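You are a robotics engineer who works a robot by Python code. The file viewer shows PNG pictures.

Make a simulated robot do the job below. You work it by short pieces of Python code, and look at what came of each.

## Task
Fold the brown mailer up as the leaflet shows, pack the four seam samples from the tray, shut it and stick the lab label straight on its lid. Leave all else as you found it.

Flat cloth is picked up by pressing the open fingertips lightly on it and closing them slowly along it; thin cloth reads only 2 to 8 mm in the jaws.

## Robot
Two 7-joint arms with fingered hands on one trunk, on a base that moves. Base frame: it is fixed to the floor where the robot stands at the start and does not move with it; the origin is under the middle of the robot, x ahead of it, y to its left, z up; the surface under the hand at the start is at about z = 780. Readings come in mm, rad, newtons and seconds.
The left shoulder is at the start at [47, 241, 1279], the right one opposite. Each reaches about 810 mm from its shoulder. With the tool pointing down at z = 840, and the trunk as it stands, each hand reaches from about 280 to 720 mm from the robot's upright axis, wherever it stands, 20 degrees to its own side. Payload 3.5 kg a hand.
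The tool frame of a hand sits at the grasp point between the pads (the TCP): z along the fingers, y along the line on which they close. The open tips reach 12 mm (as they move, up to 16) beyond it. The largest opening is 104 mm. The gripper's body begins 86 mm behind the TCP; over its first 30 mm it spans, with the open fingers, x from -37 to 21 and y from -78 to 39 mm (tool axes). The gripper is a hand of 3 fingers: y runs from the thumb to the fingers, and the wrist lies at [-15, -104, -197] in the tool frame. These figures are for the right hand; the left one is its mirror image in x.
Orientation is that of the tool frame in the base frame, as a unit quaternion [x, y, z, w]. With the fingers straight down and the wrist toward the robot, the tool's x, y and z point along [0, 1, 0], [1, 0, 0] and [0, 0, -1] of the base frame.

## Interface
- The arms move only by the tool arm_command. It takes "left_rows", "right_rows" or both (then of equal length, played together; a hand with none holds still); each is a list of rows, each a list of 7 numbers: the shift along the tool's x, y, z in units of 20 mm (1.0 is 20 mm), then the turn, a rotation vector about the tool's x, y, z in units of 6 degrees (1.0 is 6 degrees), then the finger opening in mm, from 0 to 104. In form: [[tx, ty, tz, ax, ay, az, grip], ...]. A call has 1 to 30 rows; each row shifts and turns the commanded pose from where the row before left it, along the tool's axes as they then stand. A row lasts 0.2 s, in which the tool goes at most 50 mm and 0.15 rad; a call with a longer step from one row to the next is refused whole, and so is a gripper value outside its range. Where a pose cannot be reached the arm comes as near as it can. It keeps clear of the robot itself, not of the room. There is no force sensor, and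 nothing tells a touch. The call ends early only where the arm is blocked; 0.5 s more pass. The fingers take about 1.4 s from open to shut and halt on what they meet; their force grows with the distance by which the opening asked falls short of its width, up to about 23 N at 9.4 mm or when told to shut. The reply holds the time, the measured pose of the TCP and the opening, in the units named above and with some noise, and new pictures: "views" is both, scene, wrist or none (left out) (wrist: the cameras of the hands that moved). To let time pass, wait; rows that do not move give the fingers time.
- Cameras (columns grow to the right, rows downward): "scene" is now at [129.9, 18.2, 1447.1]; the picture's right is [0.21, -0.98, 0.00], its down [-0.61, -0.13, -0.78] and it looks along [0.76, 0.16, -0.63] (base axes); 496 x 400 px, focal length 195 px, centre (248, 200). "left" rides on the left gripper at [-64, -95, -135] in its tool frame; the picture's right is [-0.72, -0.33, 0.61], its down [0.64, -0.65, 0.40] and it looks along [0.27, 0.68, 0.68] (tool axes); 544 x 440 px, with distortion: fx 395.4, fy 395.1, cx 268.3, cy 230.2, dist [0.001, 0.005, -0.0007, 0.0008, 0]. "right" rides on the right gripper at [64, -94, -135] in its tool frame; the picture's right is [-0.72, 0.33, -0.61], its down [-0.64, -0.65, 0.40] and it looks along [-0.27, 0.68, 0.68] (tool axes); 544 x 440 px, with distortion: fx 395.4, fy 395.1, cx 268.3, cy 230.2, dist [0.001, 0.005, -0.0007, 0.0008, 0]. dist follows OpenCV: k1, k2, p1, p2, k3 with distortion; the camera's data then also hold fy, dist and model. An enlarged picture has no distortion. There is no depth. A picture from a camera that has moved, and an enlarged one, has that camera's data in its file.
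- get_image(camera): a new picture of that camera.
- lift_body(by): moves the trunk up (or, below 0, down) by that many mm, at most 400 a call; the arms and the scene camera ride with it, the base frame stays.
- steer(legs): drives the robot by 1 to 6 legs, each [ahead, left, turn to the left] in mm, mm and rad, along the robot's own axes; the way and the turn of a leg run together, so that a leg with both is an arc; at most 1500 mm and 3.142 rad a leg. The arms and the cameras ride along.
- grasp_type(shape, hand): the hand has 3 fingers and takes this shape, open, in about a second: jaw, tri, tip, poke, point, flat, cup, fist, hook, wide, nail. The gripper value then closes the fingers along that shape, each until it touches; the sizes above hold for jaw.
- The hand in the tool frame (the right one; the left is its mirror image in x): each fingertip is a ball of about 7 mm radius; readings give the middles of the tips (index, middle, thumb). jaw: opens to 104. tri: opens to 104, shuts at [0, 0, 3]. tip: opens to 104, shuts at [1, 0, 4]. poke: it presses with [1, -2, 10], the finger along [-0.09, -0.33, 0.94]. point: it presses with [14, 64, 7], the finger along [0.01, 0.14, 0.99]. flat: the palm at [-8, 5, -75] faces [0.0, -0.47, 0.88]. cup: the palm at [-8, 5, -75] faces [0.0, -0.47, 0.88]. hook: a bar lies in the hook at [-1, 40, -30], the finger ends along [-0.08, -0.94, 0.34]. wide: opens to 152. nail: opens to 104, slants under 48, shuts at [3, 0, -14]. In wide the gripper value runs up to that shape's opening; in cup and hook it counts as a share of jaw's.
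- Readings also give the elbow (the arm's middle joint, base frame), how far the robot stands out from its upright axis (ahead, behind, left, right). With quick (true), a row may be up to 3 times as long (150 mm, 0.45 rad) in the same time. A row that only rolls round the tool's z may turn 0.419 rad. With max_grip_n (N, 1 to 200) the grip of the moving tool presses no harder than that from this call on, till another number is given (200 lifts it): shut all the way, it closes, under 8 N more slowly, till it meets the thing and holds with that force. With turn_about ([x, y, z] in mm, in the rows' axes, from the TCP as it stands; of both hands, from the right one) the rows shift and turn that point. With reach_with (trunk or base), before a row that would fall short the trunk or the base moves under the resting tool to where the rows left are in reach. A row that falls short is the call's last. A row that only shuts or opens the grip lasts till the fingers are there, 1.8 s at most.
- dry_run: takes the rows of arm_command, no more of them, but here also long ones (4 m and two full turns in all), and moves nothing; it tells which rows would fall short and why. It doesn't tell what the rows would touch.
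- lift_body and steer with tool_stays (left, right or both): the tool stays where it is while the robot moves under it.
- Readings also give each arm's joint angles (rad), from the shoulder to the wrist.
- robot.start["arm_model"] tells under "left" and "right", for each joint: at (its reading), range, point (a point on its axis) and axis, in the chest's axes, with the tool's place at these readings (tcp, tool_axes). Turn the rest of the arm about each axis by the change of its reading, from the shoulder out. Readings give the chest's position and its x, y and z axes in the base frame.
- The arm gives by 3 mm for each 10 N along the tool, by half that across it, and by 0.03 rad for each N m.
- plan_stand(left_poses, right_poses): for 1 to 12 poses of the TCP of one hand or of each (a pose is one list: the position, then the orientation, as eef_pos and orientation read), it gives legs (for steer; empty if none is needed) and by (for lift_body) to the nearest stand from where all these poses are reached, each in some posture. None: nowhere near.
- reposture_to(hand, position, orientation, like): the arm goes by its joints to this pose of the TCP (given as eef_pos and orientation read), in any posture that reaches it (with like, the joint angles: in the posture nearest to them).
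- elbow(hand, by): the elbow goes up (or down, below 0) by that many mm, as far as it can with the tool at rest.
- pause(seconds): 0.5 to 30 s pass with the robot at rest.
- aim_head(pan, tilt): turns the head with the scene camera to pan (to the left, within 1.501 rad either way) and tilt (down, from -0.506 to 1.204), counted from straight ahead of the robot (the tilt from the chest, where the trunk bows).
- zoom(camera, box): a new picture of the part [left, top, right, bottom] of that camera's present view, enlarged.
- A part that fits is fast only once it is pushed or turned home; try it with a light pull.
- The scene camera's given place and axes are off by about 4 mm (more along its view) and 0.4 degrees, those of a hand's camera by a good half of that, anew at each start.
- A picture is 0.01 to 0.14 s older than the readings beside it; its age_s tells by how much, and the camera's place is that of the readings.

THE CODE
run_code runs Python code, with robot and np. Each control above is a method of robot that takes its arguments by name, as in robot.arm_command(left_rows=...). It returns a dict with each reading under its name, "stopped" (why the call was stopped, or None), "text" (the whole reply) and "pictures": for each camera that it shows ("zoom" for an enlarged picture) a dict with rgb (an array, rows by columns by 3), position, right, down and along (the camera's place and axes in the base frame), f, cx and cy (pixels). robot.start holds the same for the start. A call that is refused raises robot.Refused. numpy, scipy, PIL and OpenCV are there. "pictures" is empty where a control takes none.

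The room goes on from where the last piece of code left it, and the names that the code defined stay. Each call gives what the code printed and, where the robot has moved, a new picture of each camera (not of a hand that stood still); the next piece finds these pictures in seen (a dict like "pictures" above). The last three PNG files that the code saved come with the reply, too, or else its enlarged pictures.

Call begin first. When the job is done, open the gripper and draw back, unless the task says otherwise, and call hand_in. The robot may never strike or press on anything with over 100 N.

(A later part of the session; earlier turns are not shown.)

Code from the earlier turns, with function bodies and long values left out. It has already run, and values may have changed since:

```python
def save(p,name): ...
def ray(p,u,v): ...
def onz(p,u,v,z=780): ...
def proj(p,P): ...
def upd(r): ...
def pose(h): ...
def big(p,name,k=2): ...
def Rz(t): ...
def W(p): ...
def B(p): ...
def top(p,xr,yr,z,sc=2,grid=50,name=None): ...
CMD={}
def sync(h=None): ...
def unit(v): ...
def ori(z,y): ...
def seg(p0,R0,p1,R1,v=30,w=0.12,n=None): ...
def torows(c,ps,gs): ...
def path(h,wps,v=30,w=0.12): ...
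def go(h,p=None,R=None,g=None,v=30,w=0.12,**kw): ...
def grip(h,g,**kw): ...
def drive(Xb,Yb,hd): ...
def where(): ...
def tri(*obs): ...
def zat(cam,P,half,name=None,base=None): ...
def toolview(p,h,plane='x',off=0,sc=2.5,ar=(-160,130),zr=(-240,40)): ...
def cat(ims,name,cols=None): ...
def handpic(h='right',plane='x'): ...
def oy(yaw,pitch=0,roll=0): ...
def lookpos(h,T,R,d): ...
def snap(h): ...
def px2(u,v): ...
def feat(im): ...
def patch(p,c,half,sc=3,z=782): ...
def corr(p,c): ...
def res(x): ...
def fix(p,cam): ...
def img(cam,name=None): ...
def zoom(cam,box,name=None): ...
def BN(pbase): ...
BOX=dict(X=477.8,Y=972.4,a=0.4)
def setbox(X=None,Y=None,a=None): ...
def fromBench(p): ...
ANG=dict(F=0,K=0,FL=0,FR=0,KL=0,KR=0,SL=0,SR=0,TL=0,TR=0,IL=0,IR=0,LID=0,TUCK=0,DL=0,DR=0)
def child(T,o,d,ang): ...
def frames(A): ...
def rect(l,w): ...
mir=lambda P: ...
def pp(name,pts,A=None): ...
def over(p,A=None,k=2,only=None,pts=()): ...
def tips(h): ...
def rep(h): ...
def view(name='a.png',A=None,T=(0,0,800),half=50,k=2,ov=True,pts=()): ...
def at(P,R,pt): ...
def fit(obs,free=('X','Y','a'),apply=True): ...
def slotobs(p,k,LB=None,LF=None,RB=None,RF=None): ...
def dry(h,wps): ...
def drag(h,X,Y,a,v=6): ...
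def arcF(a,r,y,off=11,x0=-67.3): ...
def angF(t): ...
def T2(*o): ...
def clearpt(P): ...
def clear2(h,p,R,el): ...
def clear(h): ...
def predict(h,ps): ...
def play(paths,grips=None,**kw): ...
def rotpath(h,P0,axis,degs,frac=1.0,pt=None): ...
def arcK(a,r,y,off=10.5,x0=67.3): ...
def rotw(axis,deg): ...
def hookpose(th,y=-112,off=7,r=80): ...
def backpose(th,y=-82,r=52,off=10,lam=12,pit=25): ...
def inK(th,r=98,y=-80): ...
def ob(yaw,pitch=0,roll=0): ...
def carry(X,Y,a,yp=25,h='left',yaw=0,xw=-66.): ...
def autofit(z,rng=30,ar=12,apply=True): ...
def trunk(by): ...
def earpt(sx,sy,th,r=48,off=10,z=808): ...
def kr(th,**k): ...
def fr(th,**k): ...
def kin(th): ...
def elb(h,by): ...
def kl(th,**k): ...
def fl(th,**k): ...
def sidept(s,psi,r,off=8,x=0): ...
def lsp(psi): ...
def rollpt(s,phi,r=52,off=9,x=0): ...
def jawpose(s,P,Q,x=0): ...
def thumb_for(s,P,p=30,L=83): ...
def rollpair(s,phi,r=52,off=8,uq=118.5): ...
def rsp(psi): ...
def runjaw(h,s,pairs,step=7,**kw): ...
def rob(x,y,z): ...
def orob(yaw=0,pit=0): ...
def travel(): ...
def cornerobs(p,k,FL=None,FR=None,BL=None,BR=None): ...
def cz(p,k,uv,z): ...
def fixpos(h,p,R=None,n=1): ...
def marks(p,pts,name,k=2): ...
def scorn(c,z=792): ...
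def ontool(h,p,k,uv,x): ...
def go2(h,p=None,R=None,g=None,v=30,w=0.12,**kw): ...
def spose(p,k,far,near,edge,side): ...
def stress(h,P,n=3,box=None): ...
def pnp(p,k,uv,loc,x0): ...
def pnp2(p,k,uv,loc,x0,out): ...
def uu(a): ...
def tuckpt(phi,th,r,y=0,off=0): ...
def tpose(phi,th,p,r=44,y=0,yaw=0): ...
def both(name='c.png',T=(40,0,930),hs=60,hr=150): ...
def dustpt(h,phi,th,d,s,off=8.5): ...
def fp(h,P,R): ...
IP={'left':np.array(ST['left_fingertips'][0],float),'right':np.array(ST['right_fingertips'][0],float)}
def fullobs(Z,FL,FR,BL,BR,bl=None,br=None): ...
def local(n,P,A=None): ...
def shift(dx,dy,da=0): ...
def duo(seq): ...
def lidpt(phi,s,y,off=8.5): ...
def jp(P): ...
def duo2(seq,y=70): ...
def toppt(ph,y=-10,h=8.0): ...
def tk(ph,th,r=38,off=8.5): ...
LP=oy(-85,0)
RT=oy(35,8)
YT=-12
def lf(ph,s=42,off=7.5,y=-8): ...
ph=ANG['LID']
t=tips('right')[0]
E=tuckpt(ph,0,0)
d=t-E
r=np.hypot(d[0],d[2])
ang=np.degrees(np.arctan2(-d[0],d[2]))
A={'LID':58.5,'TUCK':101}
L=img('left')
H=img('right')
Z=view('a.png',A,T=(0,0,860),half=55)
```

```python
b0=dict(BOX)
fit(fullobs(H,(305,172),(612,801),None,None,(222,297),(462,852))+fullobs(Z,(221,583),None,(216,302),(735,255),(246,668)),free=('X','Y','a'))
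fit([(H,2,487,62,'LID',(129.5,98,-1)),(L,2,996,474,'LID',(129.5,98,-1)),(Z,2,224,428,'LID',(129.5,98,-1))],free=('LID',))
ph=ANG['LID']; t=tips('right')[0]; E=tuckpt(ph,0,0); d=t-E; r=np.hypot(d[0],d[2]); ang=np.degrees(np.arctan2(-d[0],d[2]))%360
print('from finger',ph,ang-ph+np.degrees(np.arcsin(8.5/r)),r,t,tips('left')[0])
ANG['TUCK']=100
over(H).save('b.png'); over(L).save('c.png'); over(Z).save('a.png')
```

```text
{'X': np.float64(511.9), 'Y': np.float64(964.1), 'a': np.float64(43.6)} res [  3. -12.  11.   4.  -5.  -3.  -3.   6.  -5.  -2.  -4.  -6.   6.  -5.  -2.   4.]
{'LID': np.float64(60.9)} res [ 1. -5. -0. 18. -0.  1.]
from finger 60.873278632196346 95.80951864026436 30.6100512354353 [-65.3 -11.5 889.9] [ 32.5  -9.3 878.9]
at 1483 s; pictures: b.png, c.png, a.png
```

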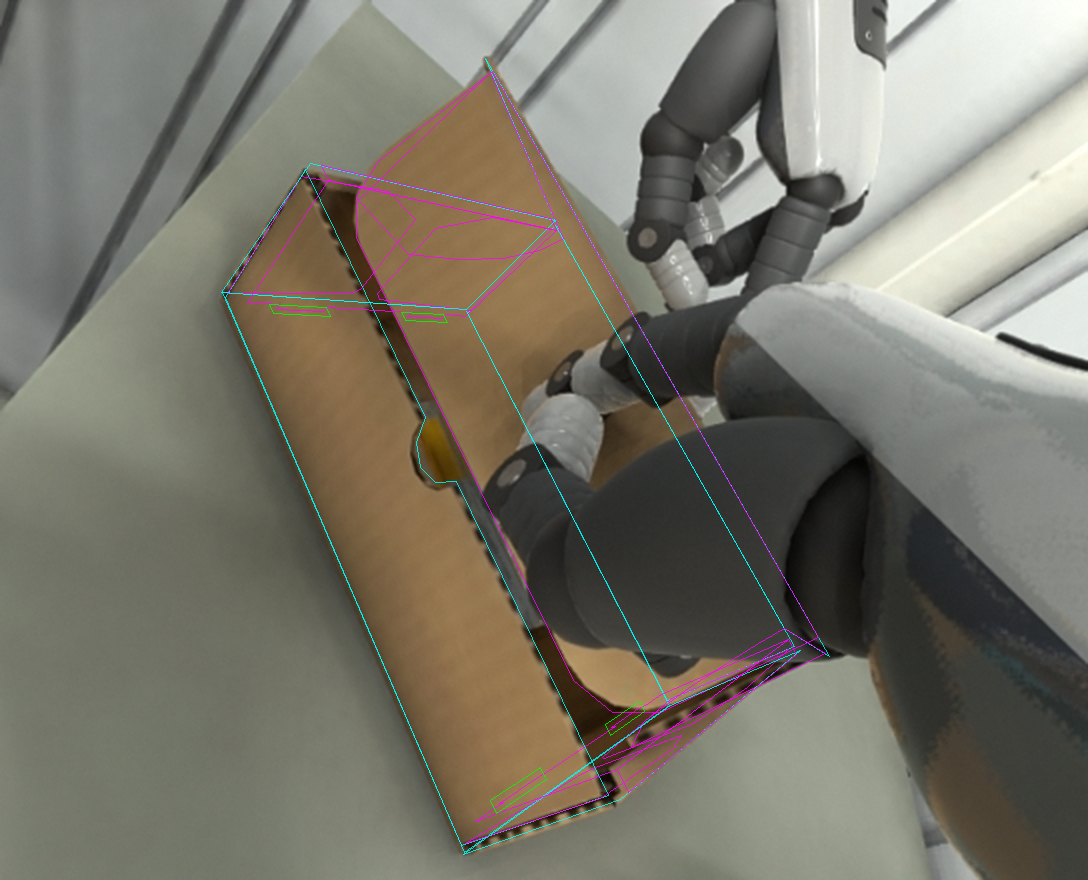

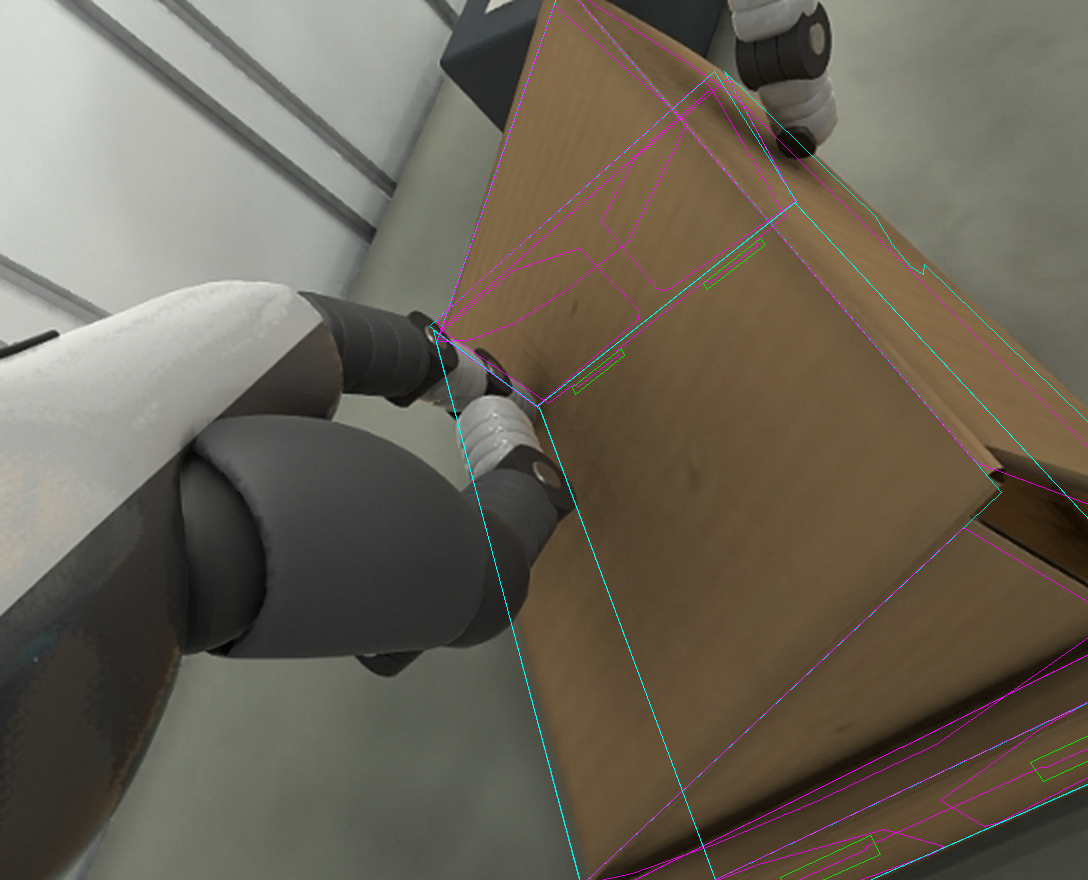

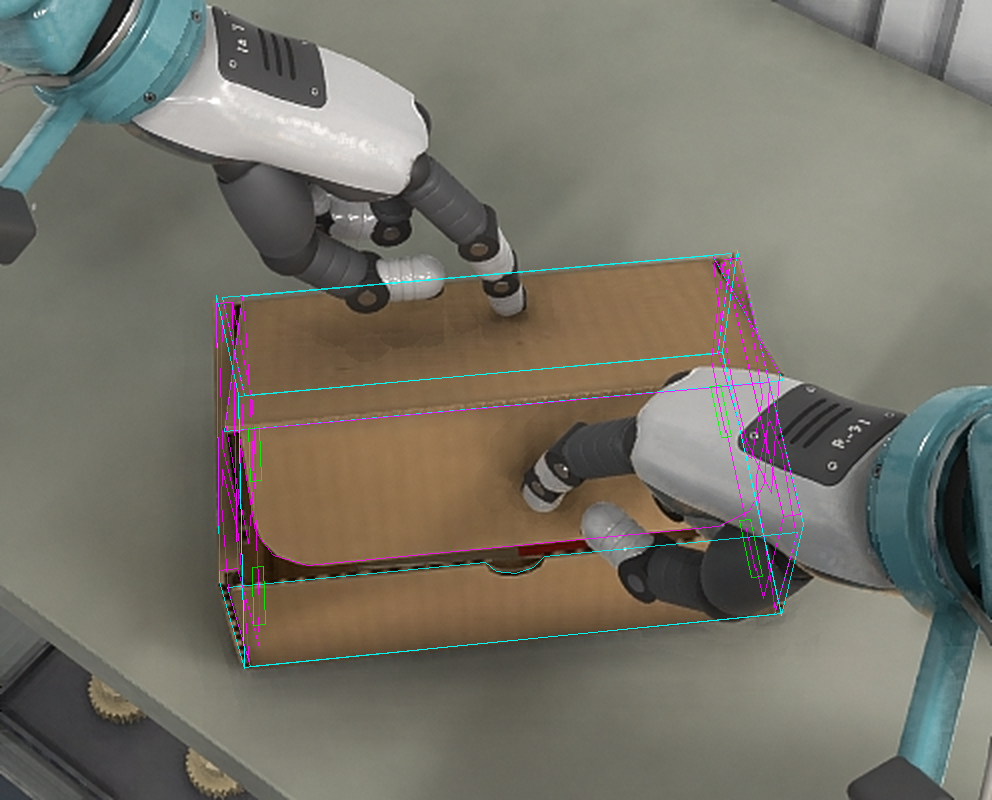

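```python
print(B(CMD['right'][0]+CMD['right'][1].apply(IP['right'])), B(CMD['left'][0]+CMD['left'][1].apply(IP['left'])))
play({'right':path('right',[fp('right',(-58.5,-12,887),RT)],v=8)},{'right':None})
rep('right'); rep('left'); print(tips('right')[0],tips('left')[0])
A={'LID':62,'TUCK':104}
L=img('left'); over(L,A).save('c.png')
H=img('right'); over(H,A).save('b.png')
Z=view('a.png',A,T=(0,0,860),half=55)
```

```text
[-63.3 -12.9 889.3] [ 30.4  -7.9 878. ]
right at [-101.1  -57.4  878.6] err [-0.3  2.2  0. ] rot [-0.1  0.6 -0.3] grip 95.9 elb [ 536.  484. 1189.] {}
right at [-101.1  -57.4  878.6] err [-0.3  2.2  0. ] rot [-0.1  0.6 -0.3] grip 95.9 elb [ 536.  484. 1189.] {}
left at [ 38.9  55.2 879. ] err [0.2 0.2 0.6] rot [-0.4  0.3 -0.3] grip 0.2 elb [ 160. 1129. 1145.] {}
[-59.  -10.9 887.4] [ 32.5  -9.3 879. ]
at 1484 s; pictures: scene, right, c.png, b.png, a.png
```

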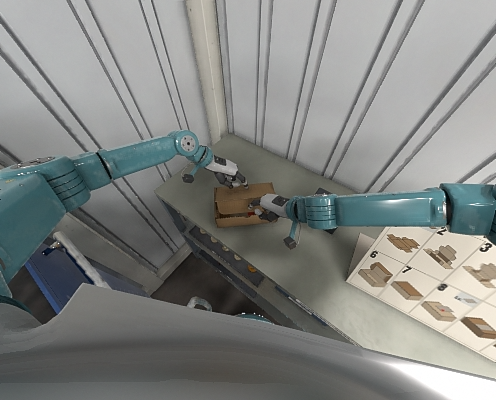

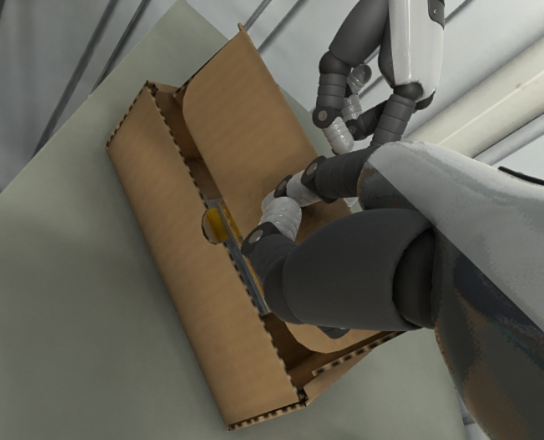

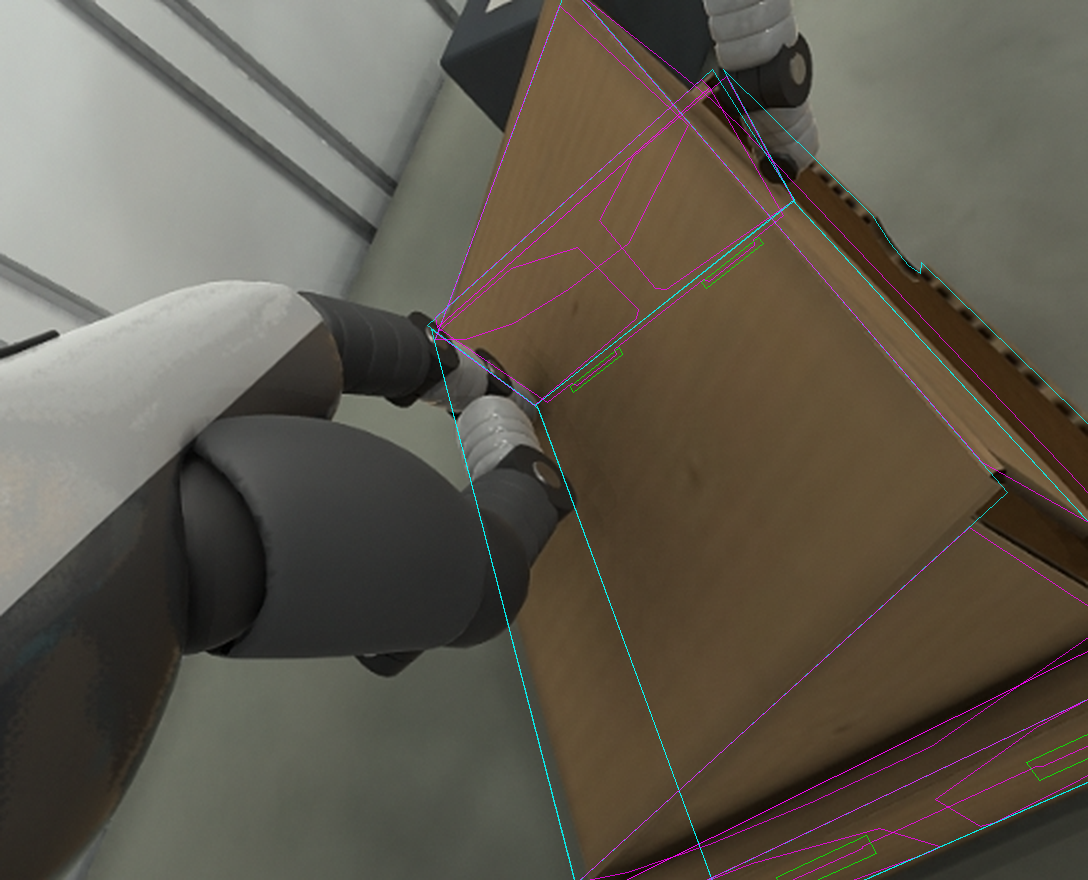

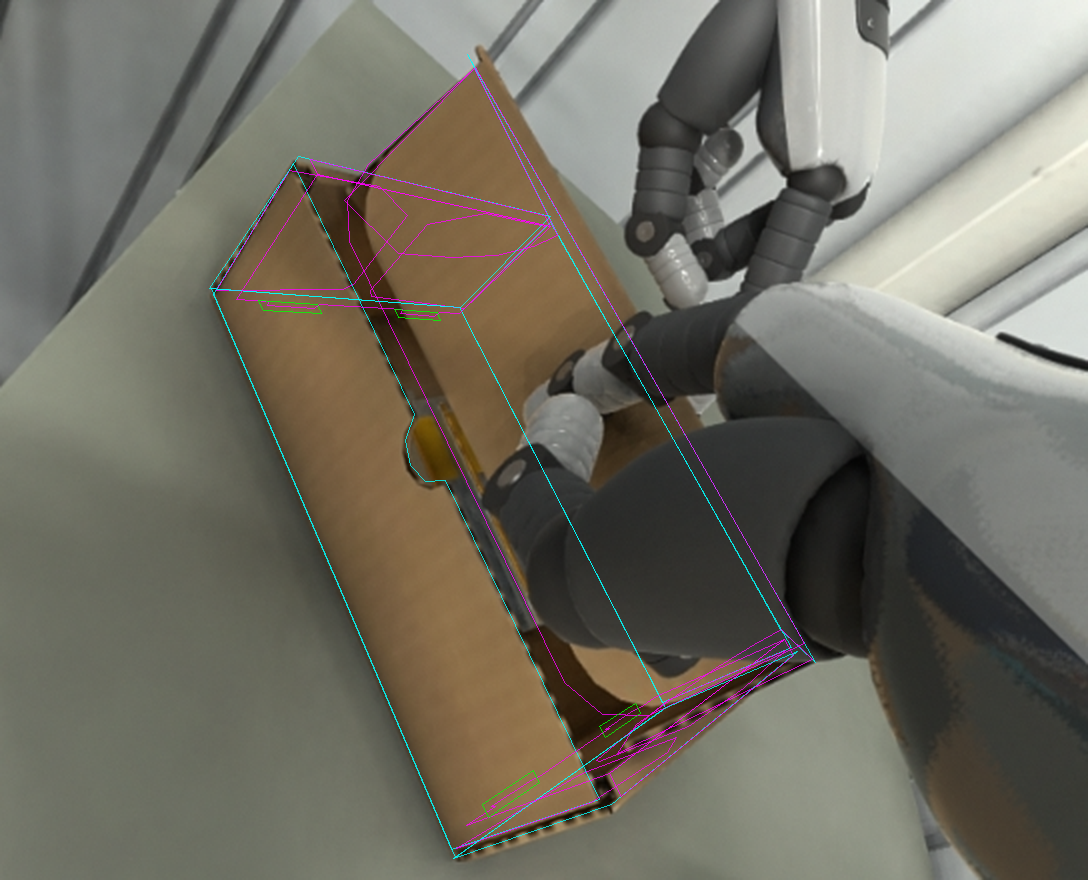

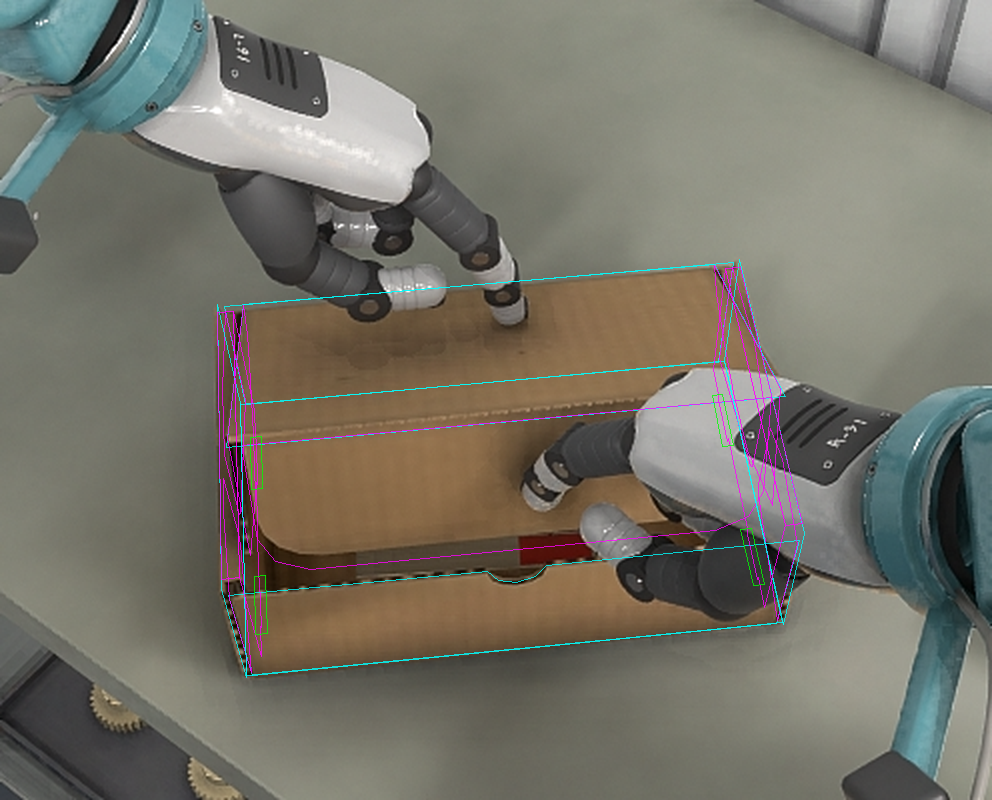

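```python
def both(phs,ths,rs,n=3):
    Ls=[];Rs=[]
    pl,_=CMD['left']; pr,_=CMD['right']
    for ph,th,r in zip(phs,ths,rs):
        ql=W(lf(ph,45.6,6.2)[0]); qr=W(tk(ph,th,r,7.5)[0])
        for i in range(1,n+1):
            Ls.append((pl+(ql-pl)*i/n,CMD['left'][1])); Rs.append((pr+(qr-pr)*i/n,CMD['right'][1]))
        pl,pr=ql,qr
    return play({'left':Ls,'right':Rs},{'left':None,'right':None})
print(tuckpt(65,106,27,YT,7.5),tuckpt(71,101,24,YT,7.5),lidpt(71,45.6,-8,6.2))
both((65,71),(106,101),(27,24),n=4)
rep('right'); rep('left'); print(tips('right')[0],tips('left')[0])
A={'LID':71,'TUCK':100}
L=img('left'); over(L,A).save('c.png')
H=img('right'); over(H,A).save('b.png')
Z=view('a.png',A,T=(0,0,860),half=55)
```

```text
[-61.7 -12.  879.7] [-65.9 -12.  869.9] [ 26.2  -8.  871.2]
left at [ 36.1  55.2 873. ] err [1.7 0.3 1.4] rot [-0.6  0.3 -0.3] grip 96.0 elb [ 159. 1125. 1146.] {}
right at [-109.7  -58.4  860.1] err [-1.6  1.3 -1.4] rot [ 0.   0.5 -0.1] grip 0.2 elb [ 533.  478. 1174.] {}
right at [-109.7  -58.4  860.1] err [-1.6  1.3 -1.4] rot [ 0.   0.5 -0.1] grip 0.2 elb [ 533.  478. 1174.] {}
left at [ 36.1  55.2 873. ] err [1.7 0.3 1.4] rot [-0.6  0.3 -0.3] grip 96.0 elb [ 159. 1125. 1146.] {}
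[-66.5 -10.7 868.3] [ 28.1  -7.8 873.7]
at 1486 s; pictures: scene, right, left, c.png, b.png, a.png
```

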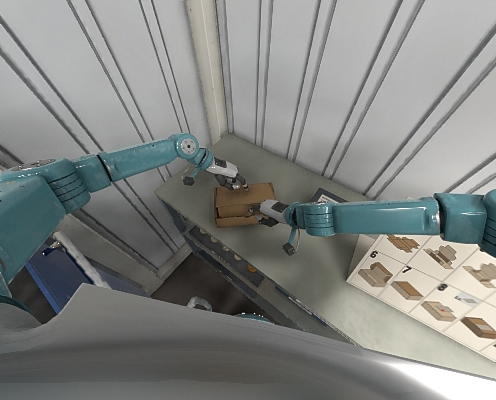

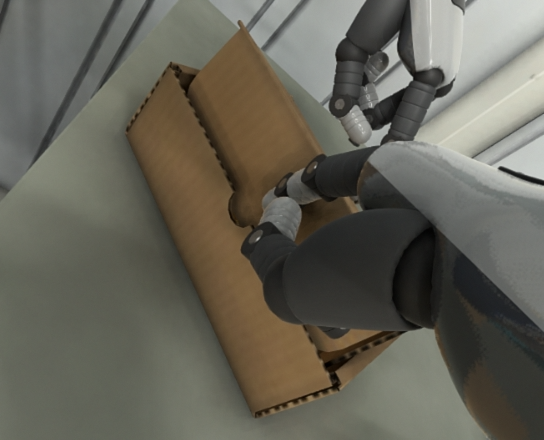

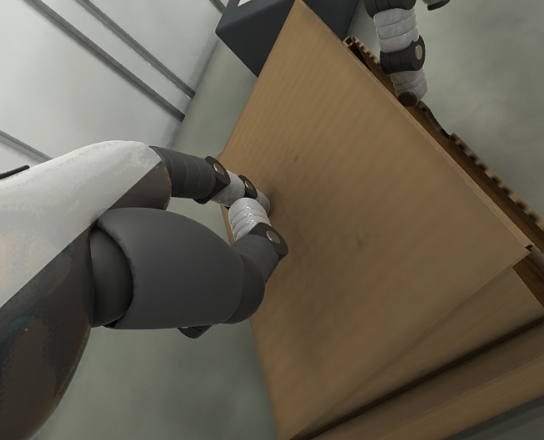

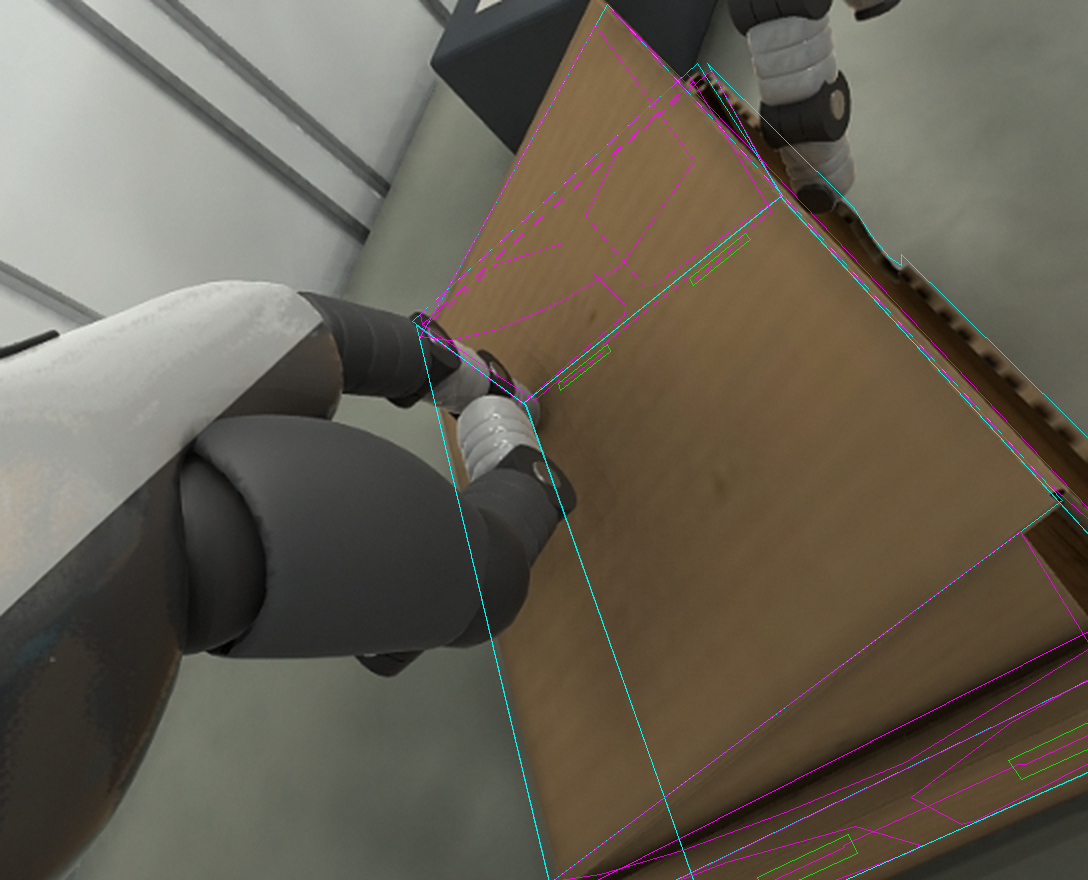

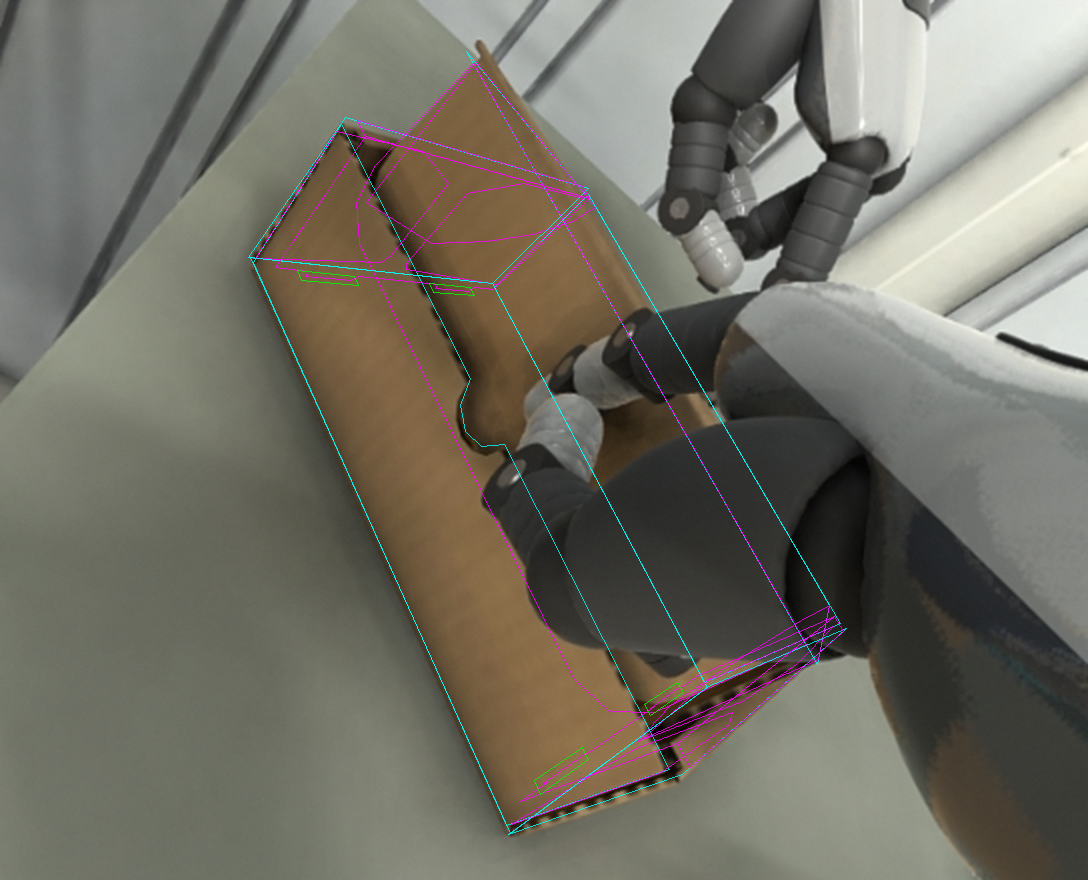

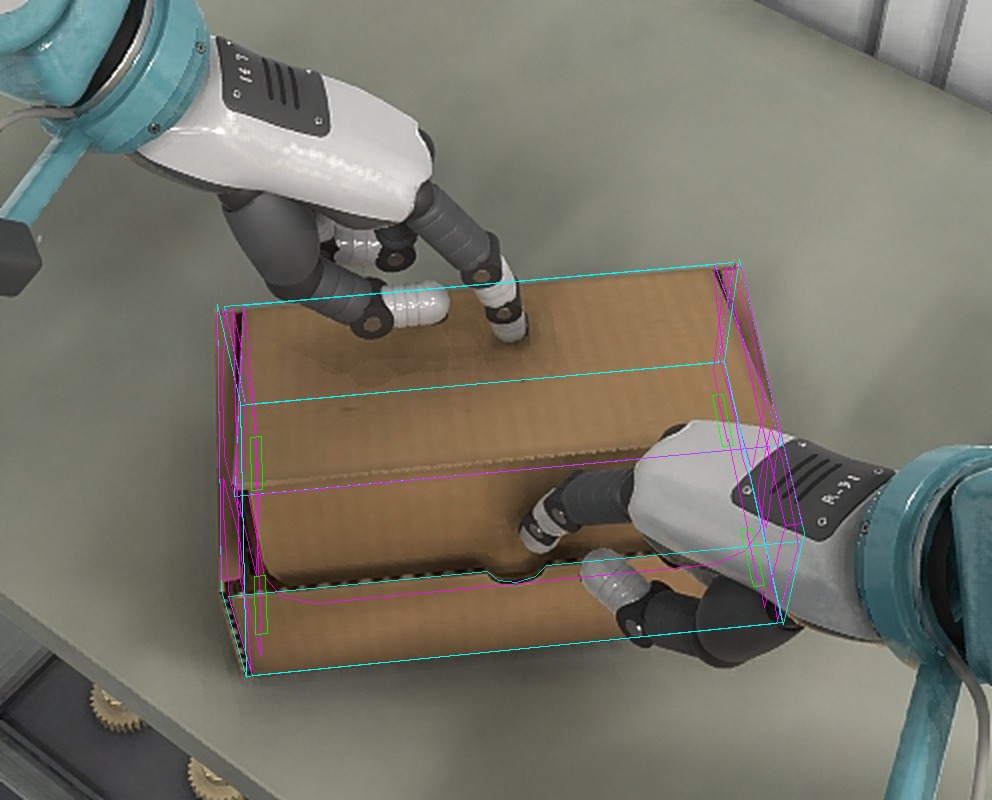

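```python
play({'right':path('right',[fp('right',(-80,-12,871),RT),fp('right',(-82,-12,915),RT)],v=20)},{'right':None})
Z=view('a.png',{'LID':70,'TUCK':93},T=(0,0,860),half=55)
def rl(ph,s=112,off=8,y=-12): return fp('right',lidpt(ph,s,y,off),RT)
play({'right':path('right',[rl(70,112,22),rl(70,112,10)],v=25)},{'right':None})
play({'right':path('right',[rl(p) for p in (72,76,80,84)],v=12)},{'right':None})
rep('right'); print(tips('right')[0],lidpt(84,112,-12,8))
A={'LID':84,'TUCK':92}
L=img('left'); over(L,A).save('c.png')
Z=view('b.png',A,T=(0,0,860),half=55)
```

```text
right at [-123.9  -58.2  906.2] err [ 0.4  1.4 -0.4] rot [-0.1  0.3  0.1] grip 95.8 elb [ 543.  465. 1203.] {}
right at [-75.1 -57.5 887.9] err [ 1.7  2.1 -1.9] rot [-0.1  0.3  0.1] grip 95.8 elb [ 537.  498. 1206.] {}
right at [-84.1 -58.  860.8] err [ 1.4  1.6 -0.9] rot [-0.2  0.3  0.3] grip 0.2 elb [ 530.  494. 1177.] {}
right at [-84.1 -58.  860.8] err [ 1.4  1.6 -0.9] rot [-0.2  0.3  0.3] grip 0.2 elb [ 530.  494. 1177.] {}
[-40.4  -9.8 870.6] [-43.3 -12.  870.2]
at 1491 s; pictures: scene, right, left, a.png, c.png, b.png
```

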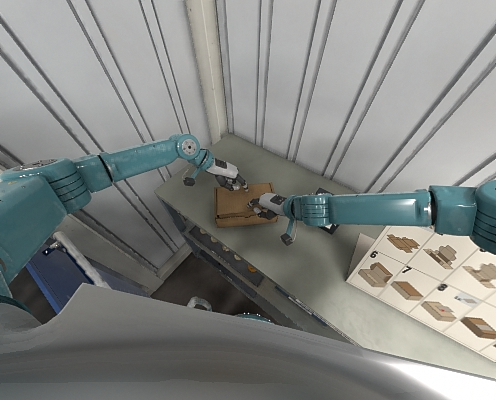

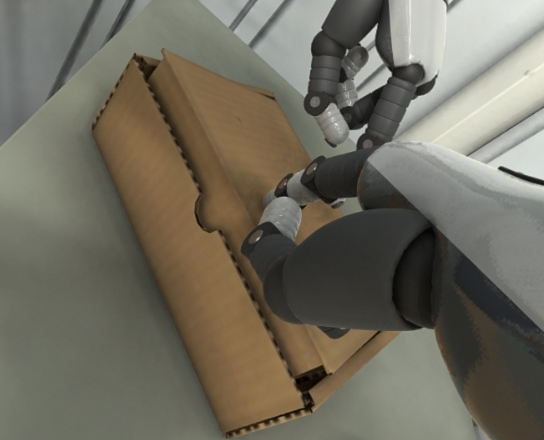

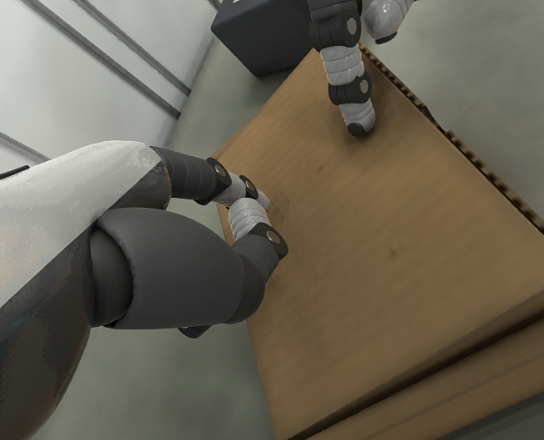

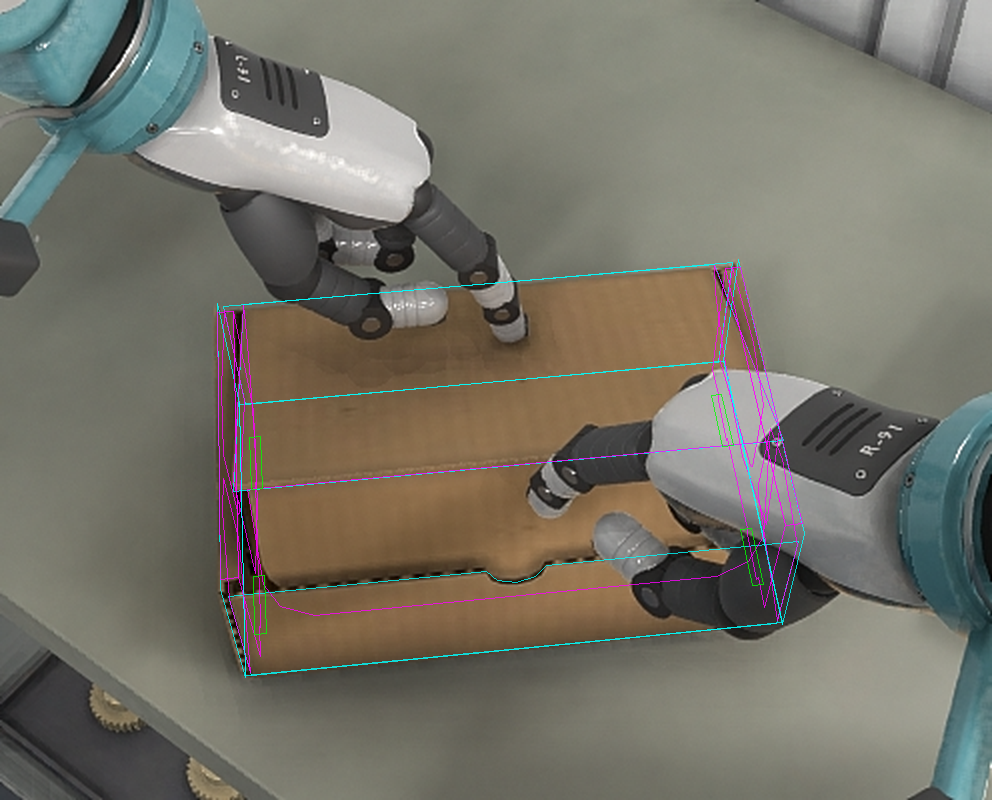

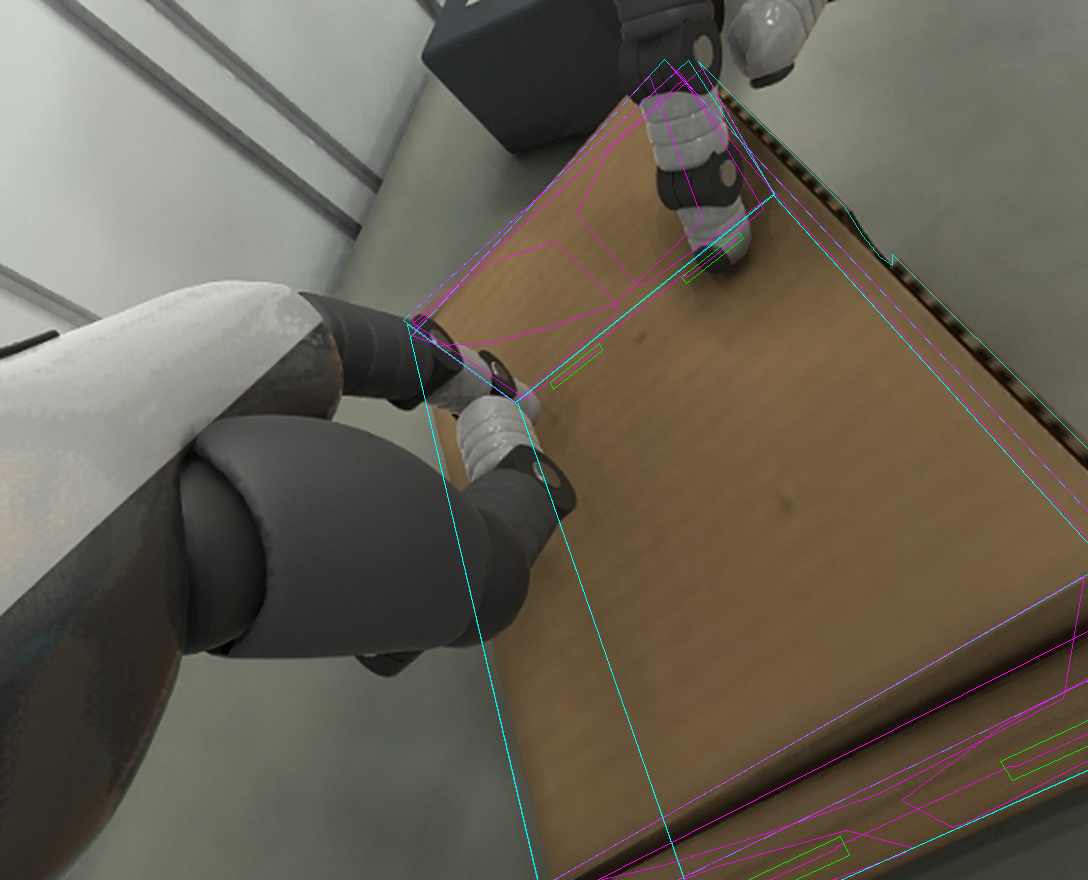

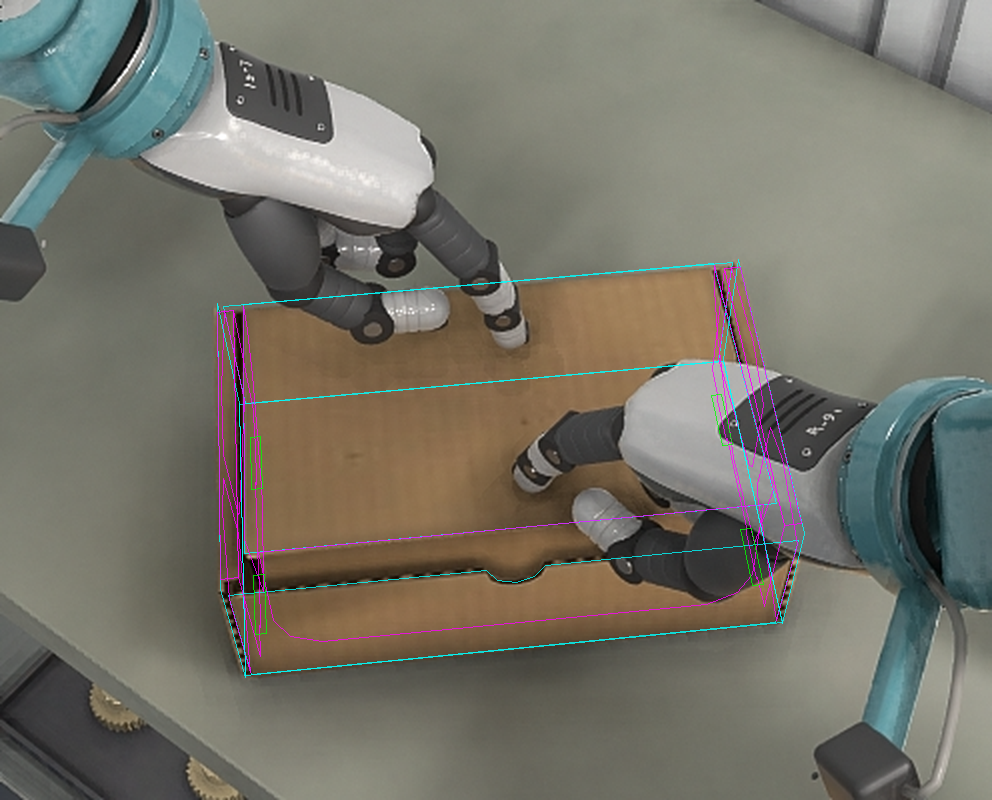

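```python
for p in (87,89.5,91,92.5):
    play({'right':path('right',[rl(p)],v=8)},{'right':None})
    print(p,tips('right')[0],lidpt(p,112,-12,8))
A={'LID':91,'TUCK':88}
L=img('left'); over(L,A).save('c.png')
H=img('right'); over(H,A).save('b.png')
Z=view('a.png',A,T=(0,0,860),half=55,ov=False)
```

```text
right at [-86.1 -59.4 856.2] err [0.3 0.3 0.3] rot [-0.2  0.3  0.2] grip 96.1 elb [ 530.  492. 1175.] {}
87 [-43.4 -12.  865.5] [-44.1 -12.  864.4]
right at [-86.7 -58.9 850.4] err [ 0.2  0.7 -0.6] rot [-0.2  0.3  0.1] grip 0.0 elb [ 529.  490. 1170.] {}
89.5 [-44.8 -12.1 858.8] [-44.6 -12.  859.5]
right at [-87.  -59.5 848.4] err [0.  0.2 0.3] rot [-0.2  0.3  0.1] grip 95.8 elb [ 531.  492. 1172.] {}
91 [-45.2 -11.3 857.4] [-44.8 -12.  856.5]
right at [-86.  -57.6 845.1] err [ 1.2  2.1 -0.1] rot [-0.2  0.2  0. ] grip 95.8 elb [ 528.  495. 1165.] {}
92.5 [-44.1  -9.4 854.1] [-44.9 -12.  853.6]
at 1493 s; pictures: scene, right, c.png, b.png, a.png
```

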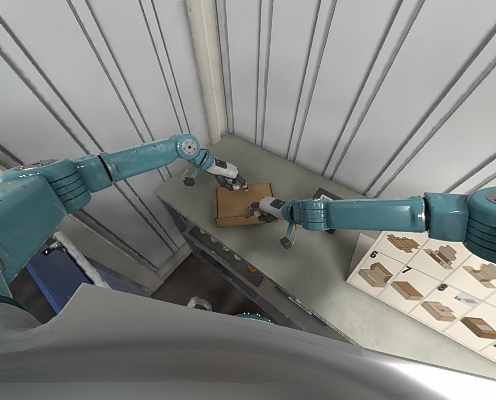

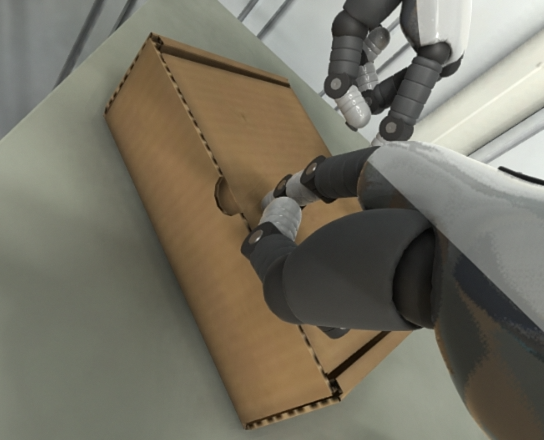

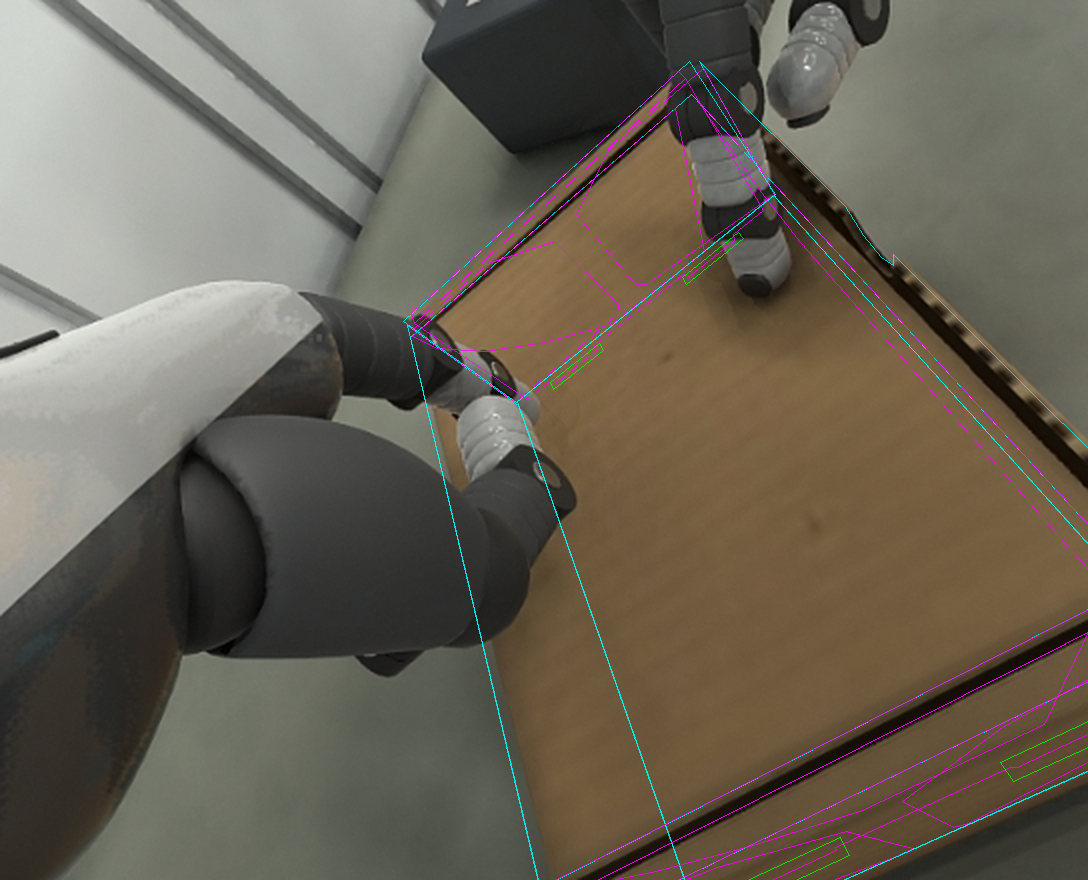

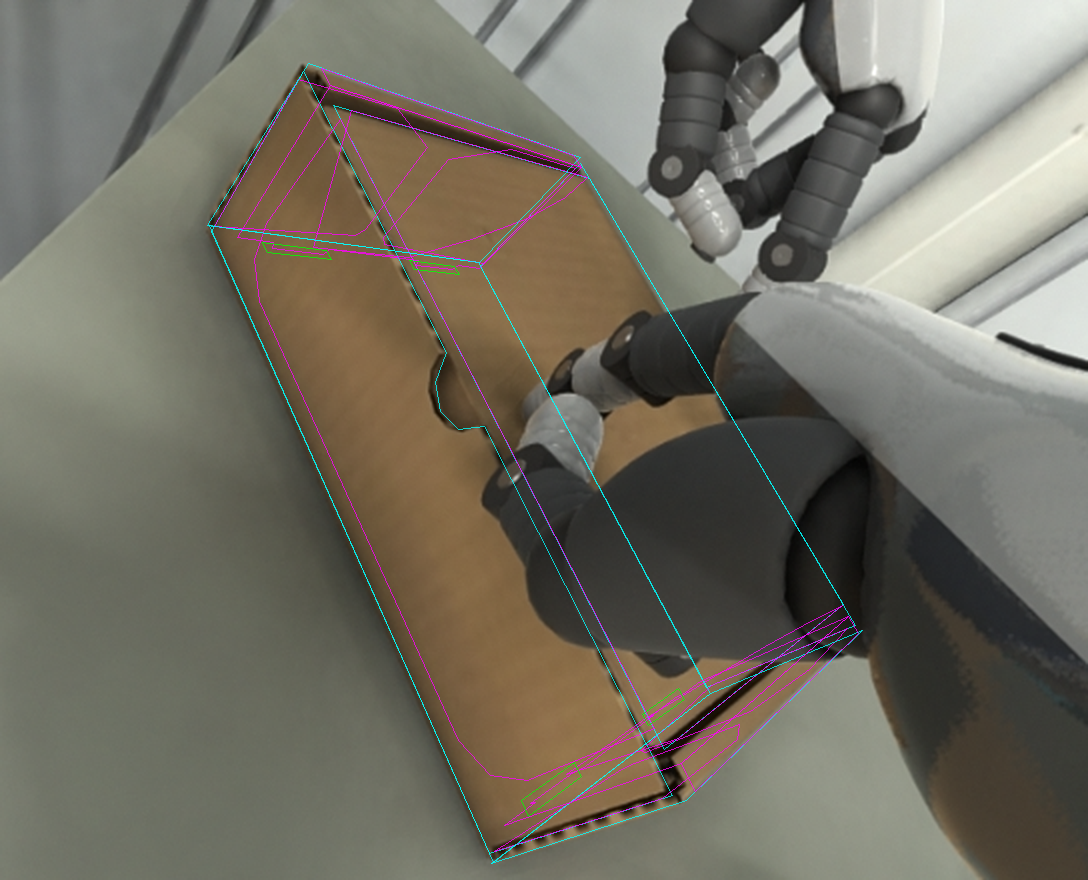

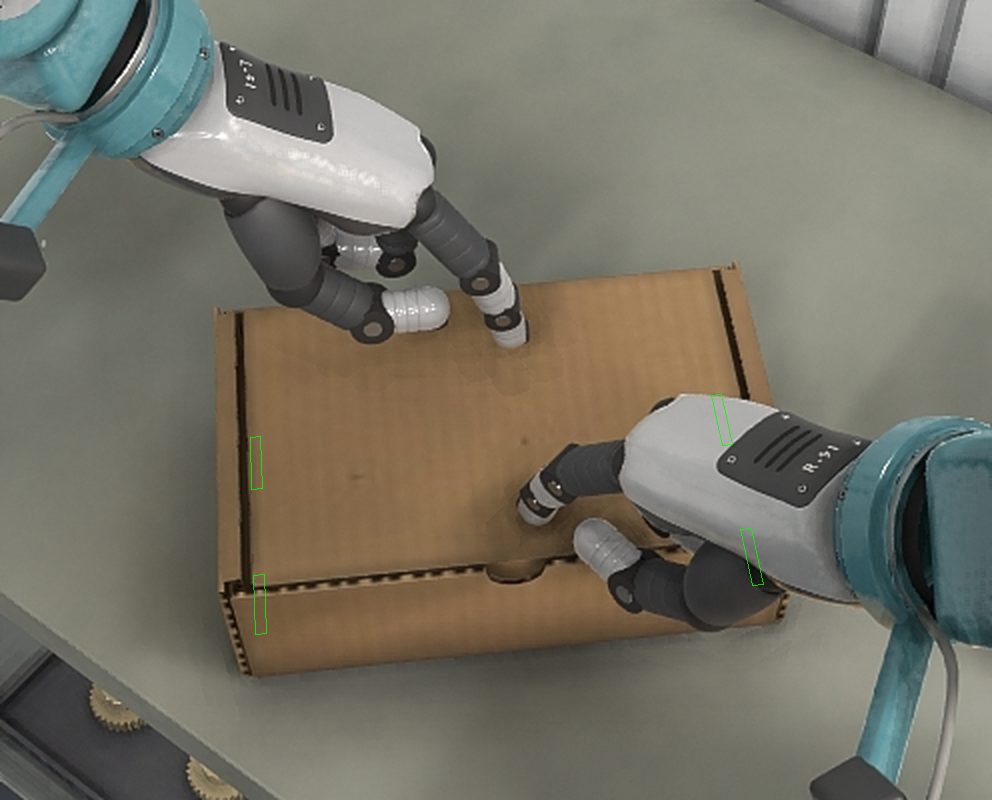

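```python
play({'right':path('right',[fp('right',(-45,-12,866),RT)],v=8)},{'right':None})
play({'right':path('right',[fp('right',(-75,-40,915),RT)],v=30),},{'right':None})
play({'left':path('left',[fp('left',(35,20,915),LP)],v=30),},{'left':None})
L=img('left'); H0=img('right')
upd(robot.pause(seconds=5))
A={'LID':90,'TUCK':88}
L=img('left'); over(L,A).save('c.png')
H=img('right'); over(H,A,only=[]).save('b.png')
Z=view('a.png',A,T=(0,0,840),half=50,ov=False)
print(np.abs(H['rgb'].astype(int)-H0['rgb'].astype(int)).mean())
```

```text
right at [-87.1 -58.6 857.4] err [ 0.2  1.1 -0.2] rot [0.  0.2 0.2] grip 0.3 elb [ 531.  490. 1176.] {}
right at [-115.8  -85.6  906.1] err [ 1.5  2.1 -0.5] rot [0.  0.2 0.2] grip 0.3 elb [ 546.  450. 1211.] {}
left at [ 43.2  83.1 914.9] err [-0.   0.2 -0.5] rot [-0.2  0.4 -0.2] grip 0.0 elb [ 140. 1145. 1163.] {}
2.9116560828877005
at 1501 s; pictures: scene, right, left, c.png, b.png, a.png
```

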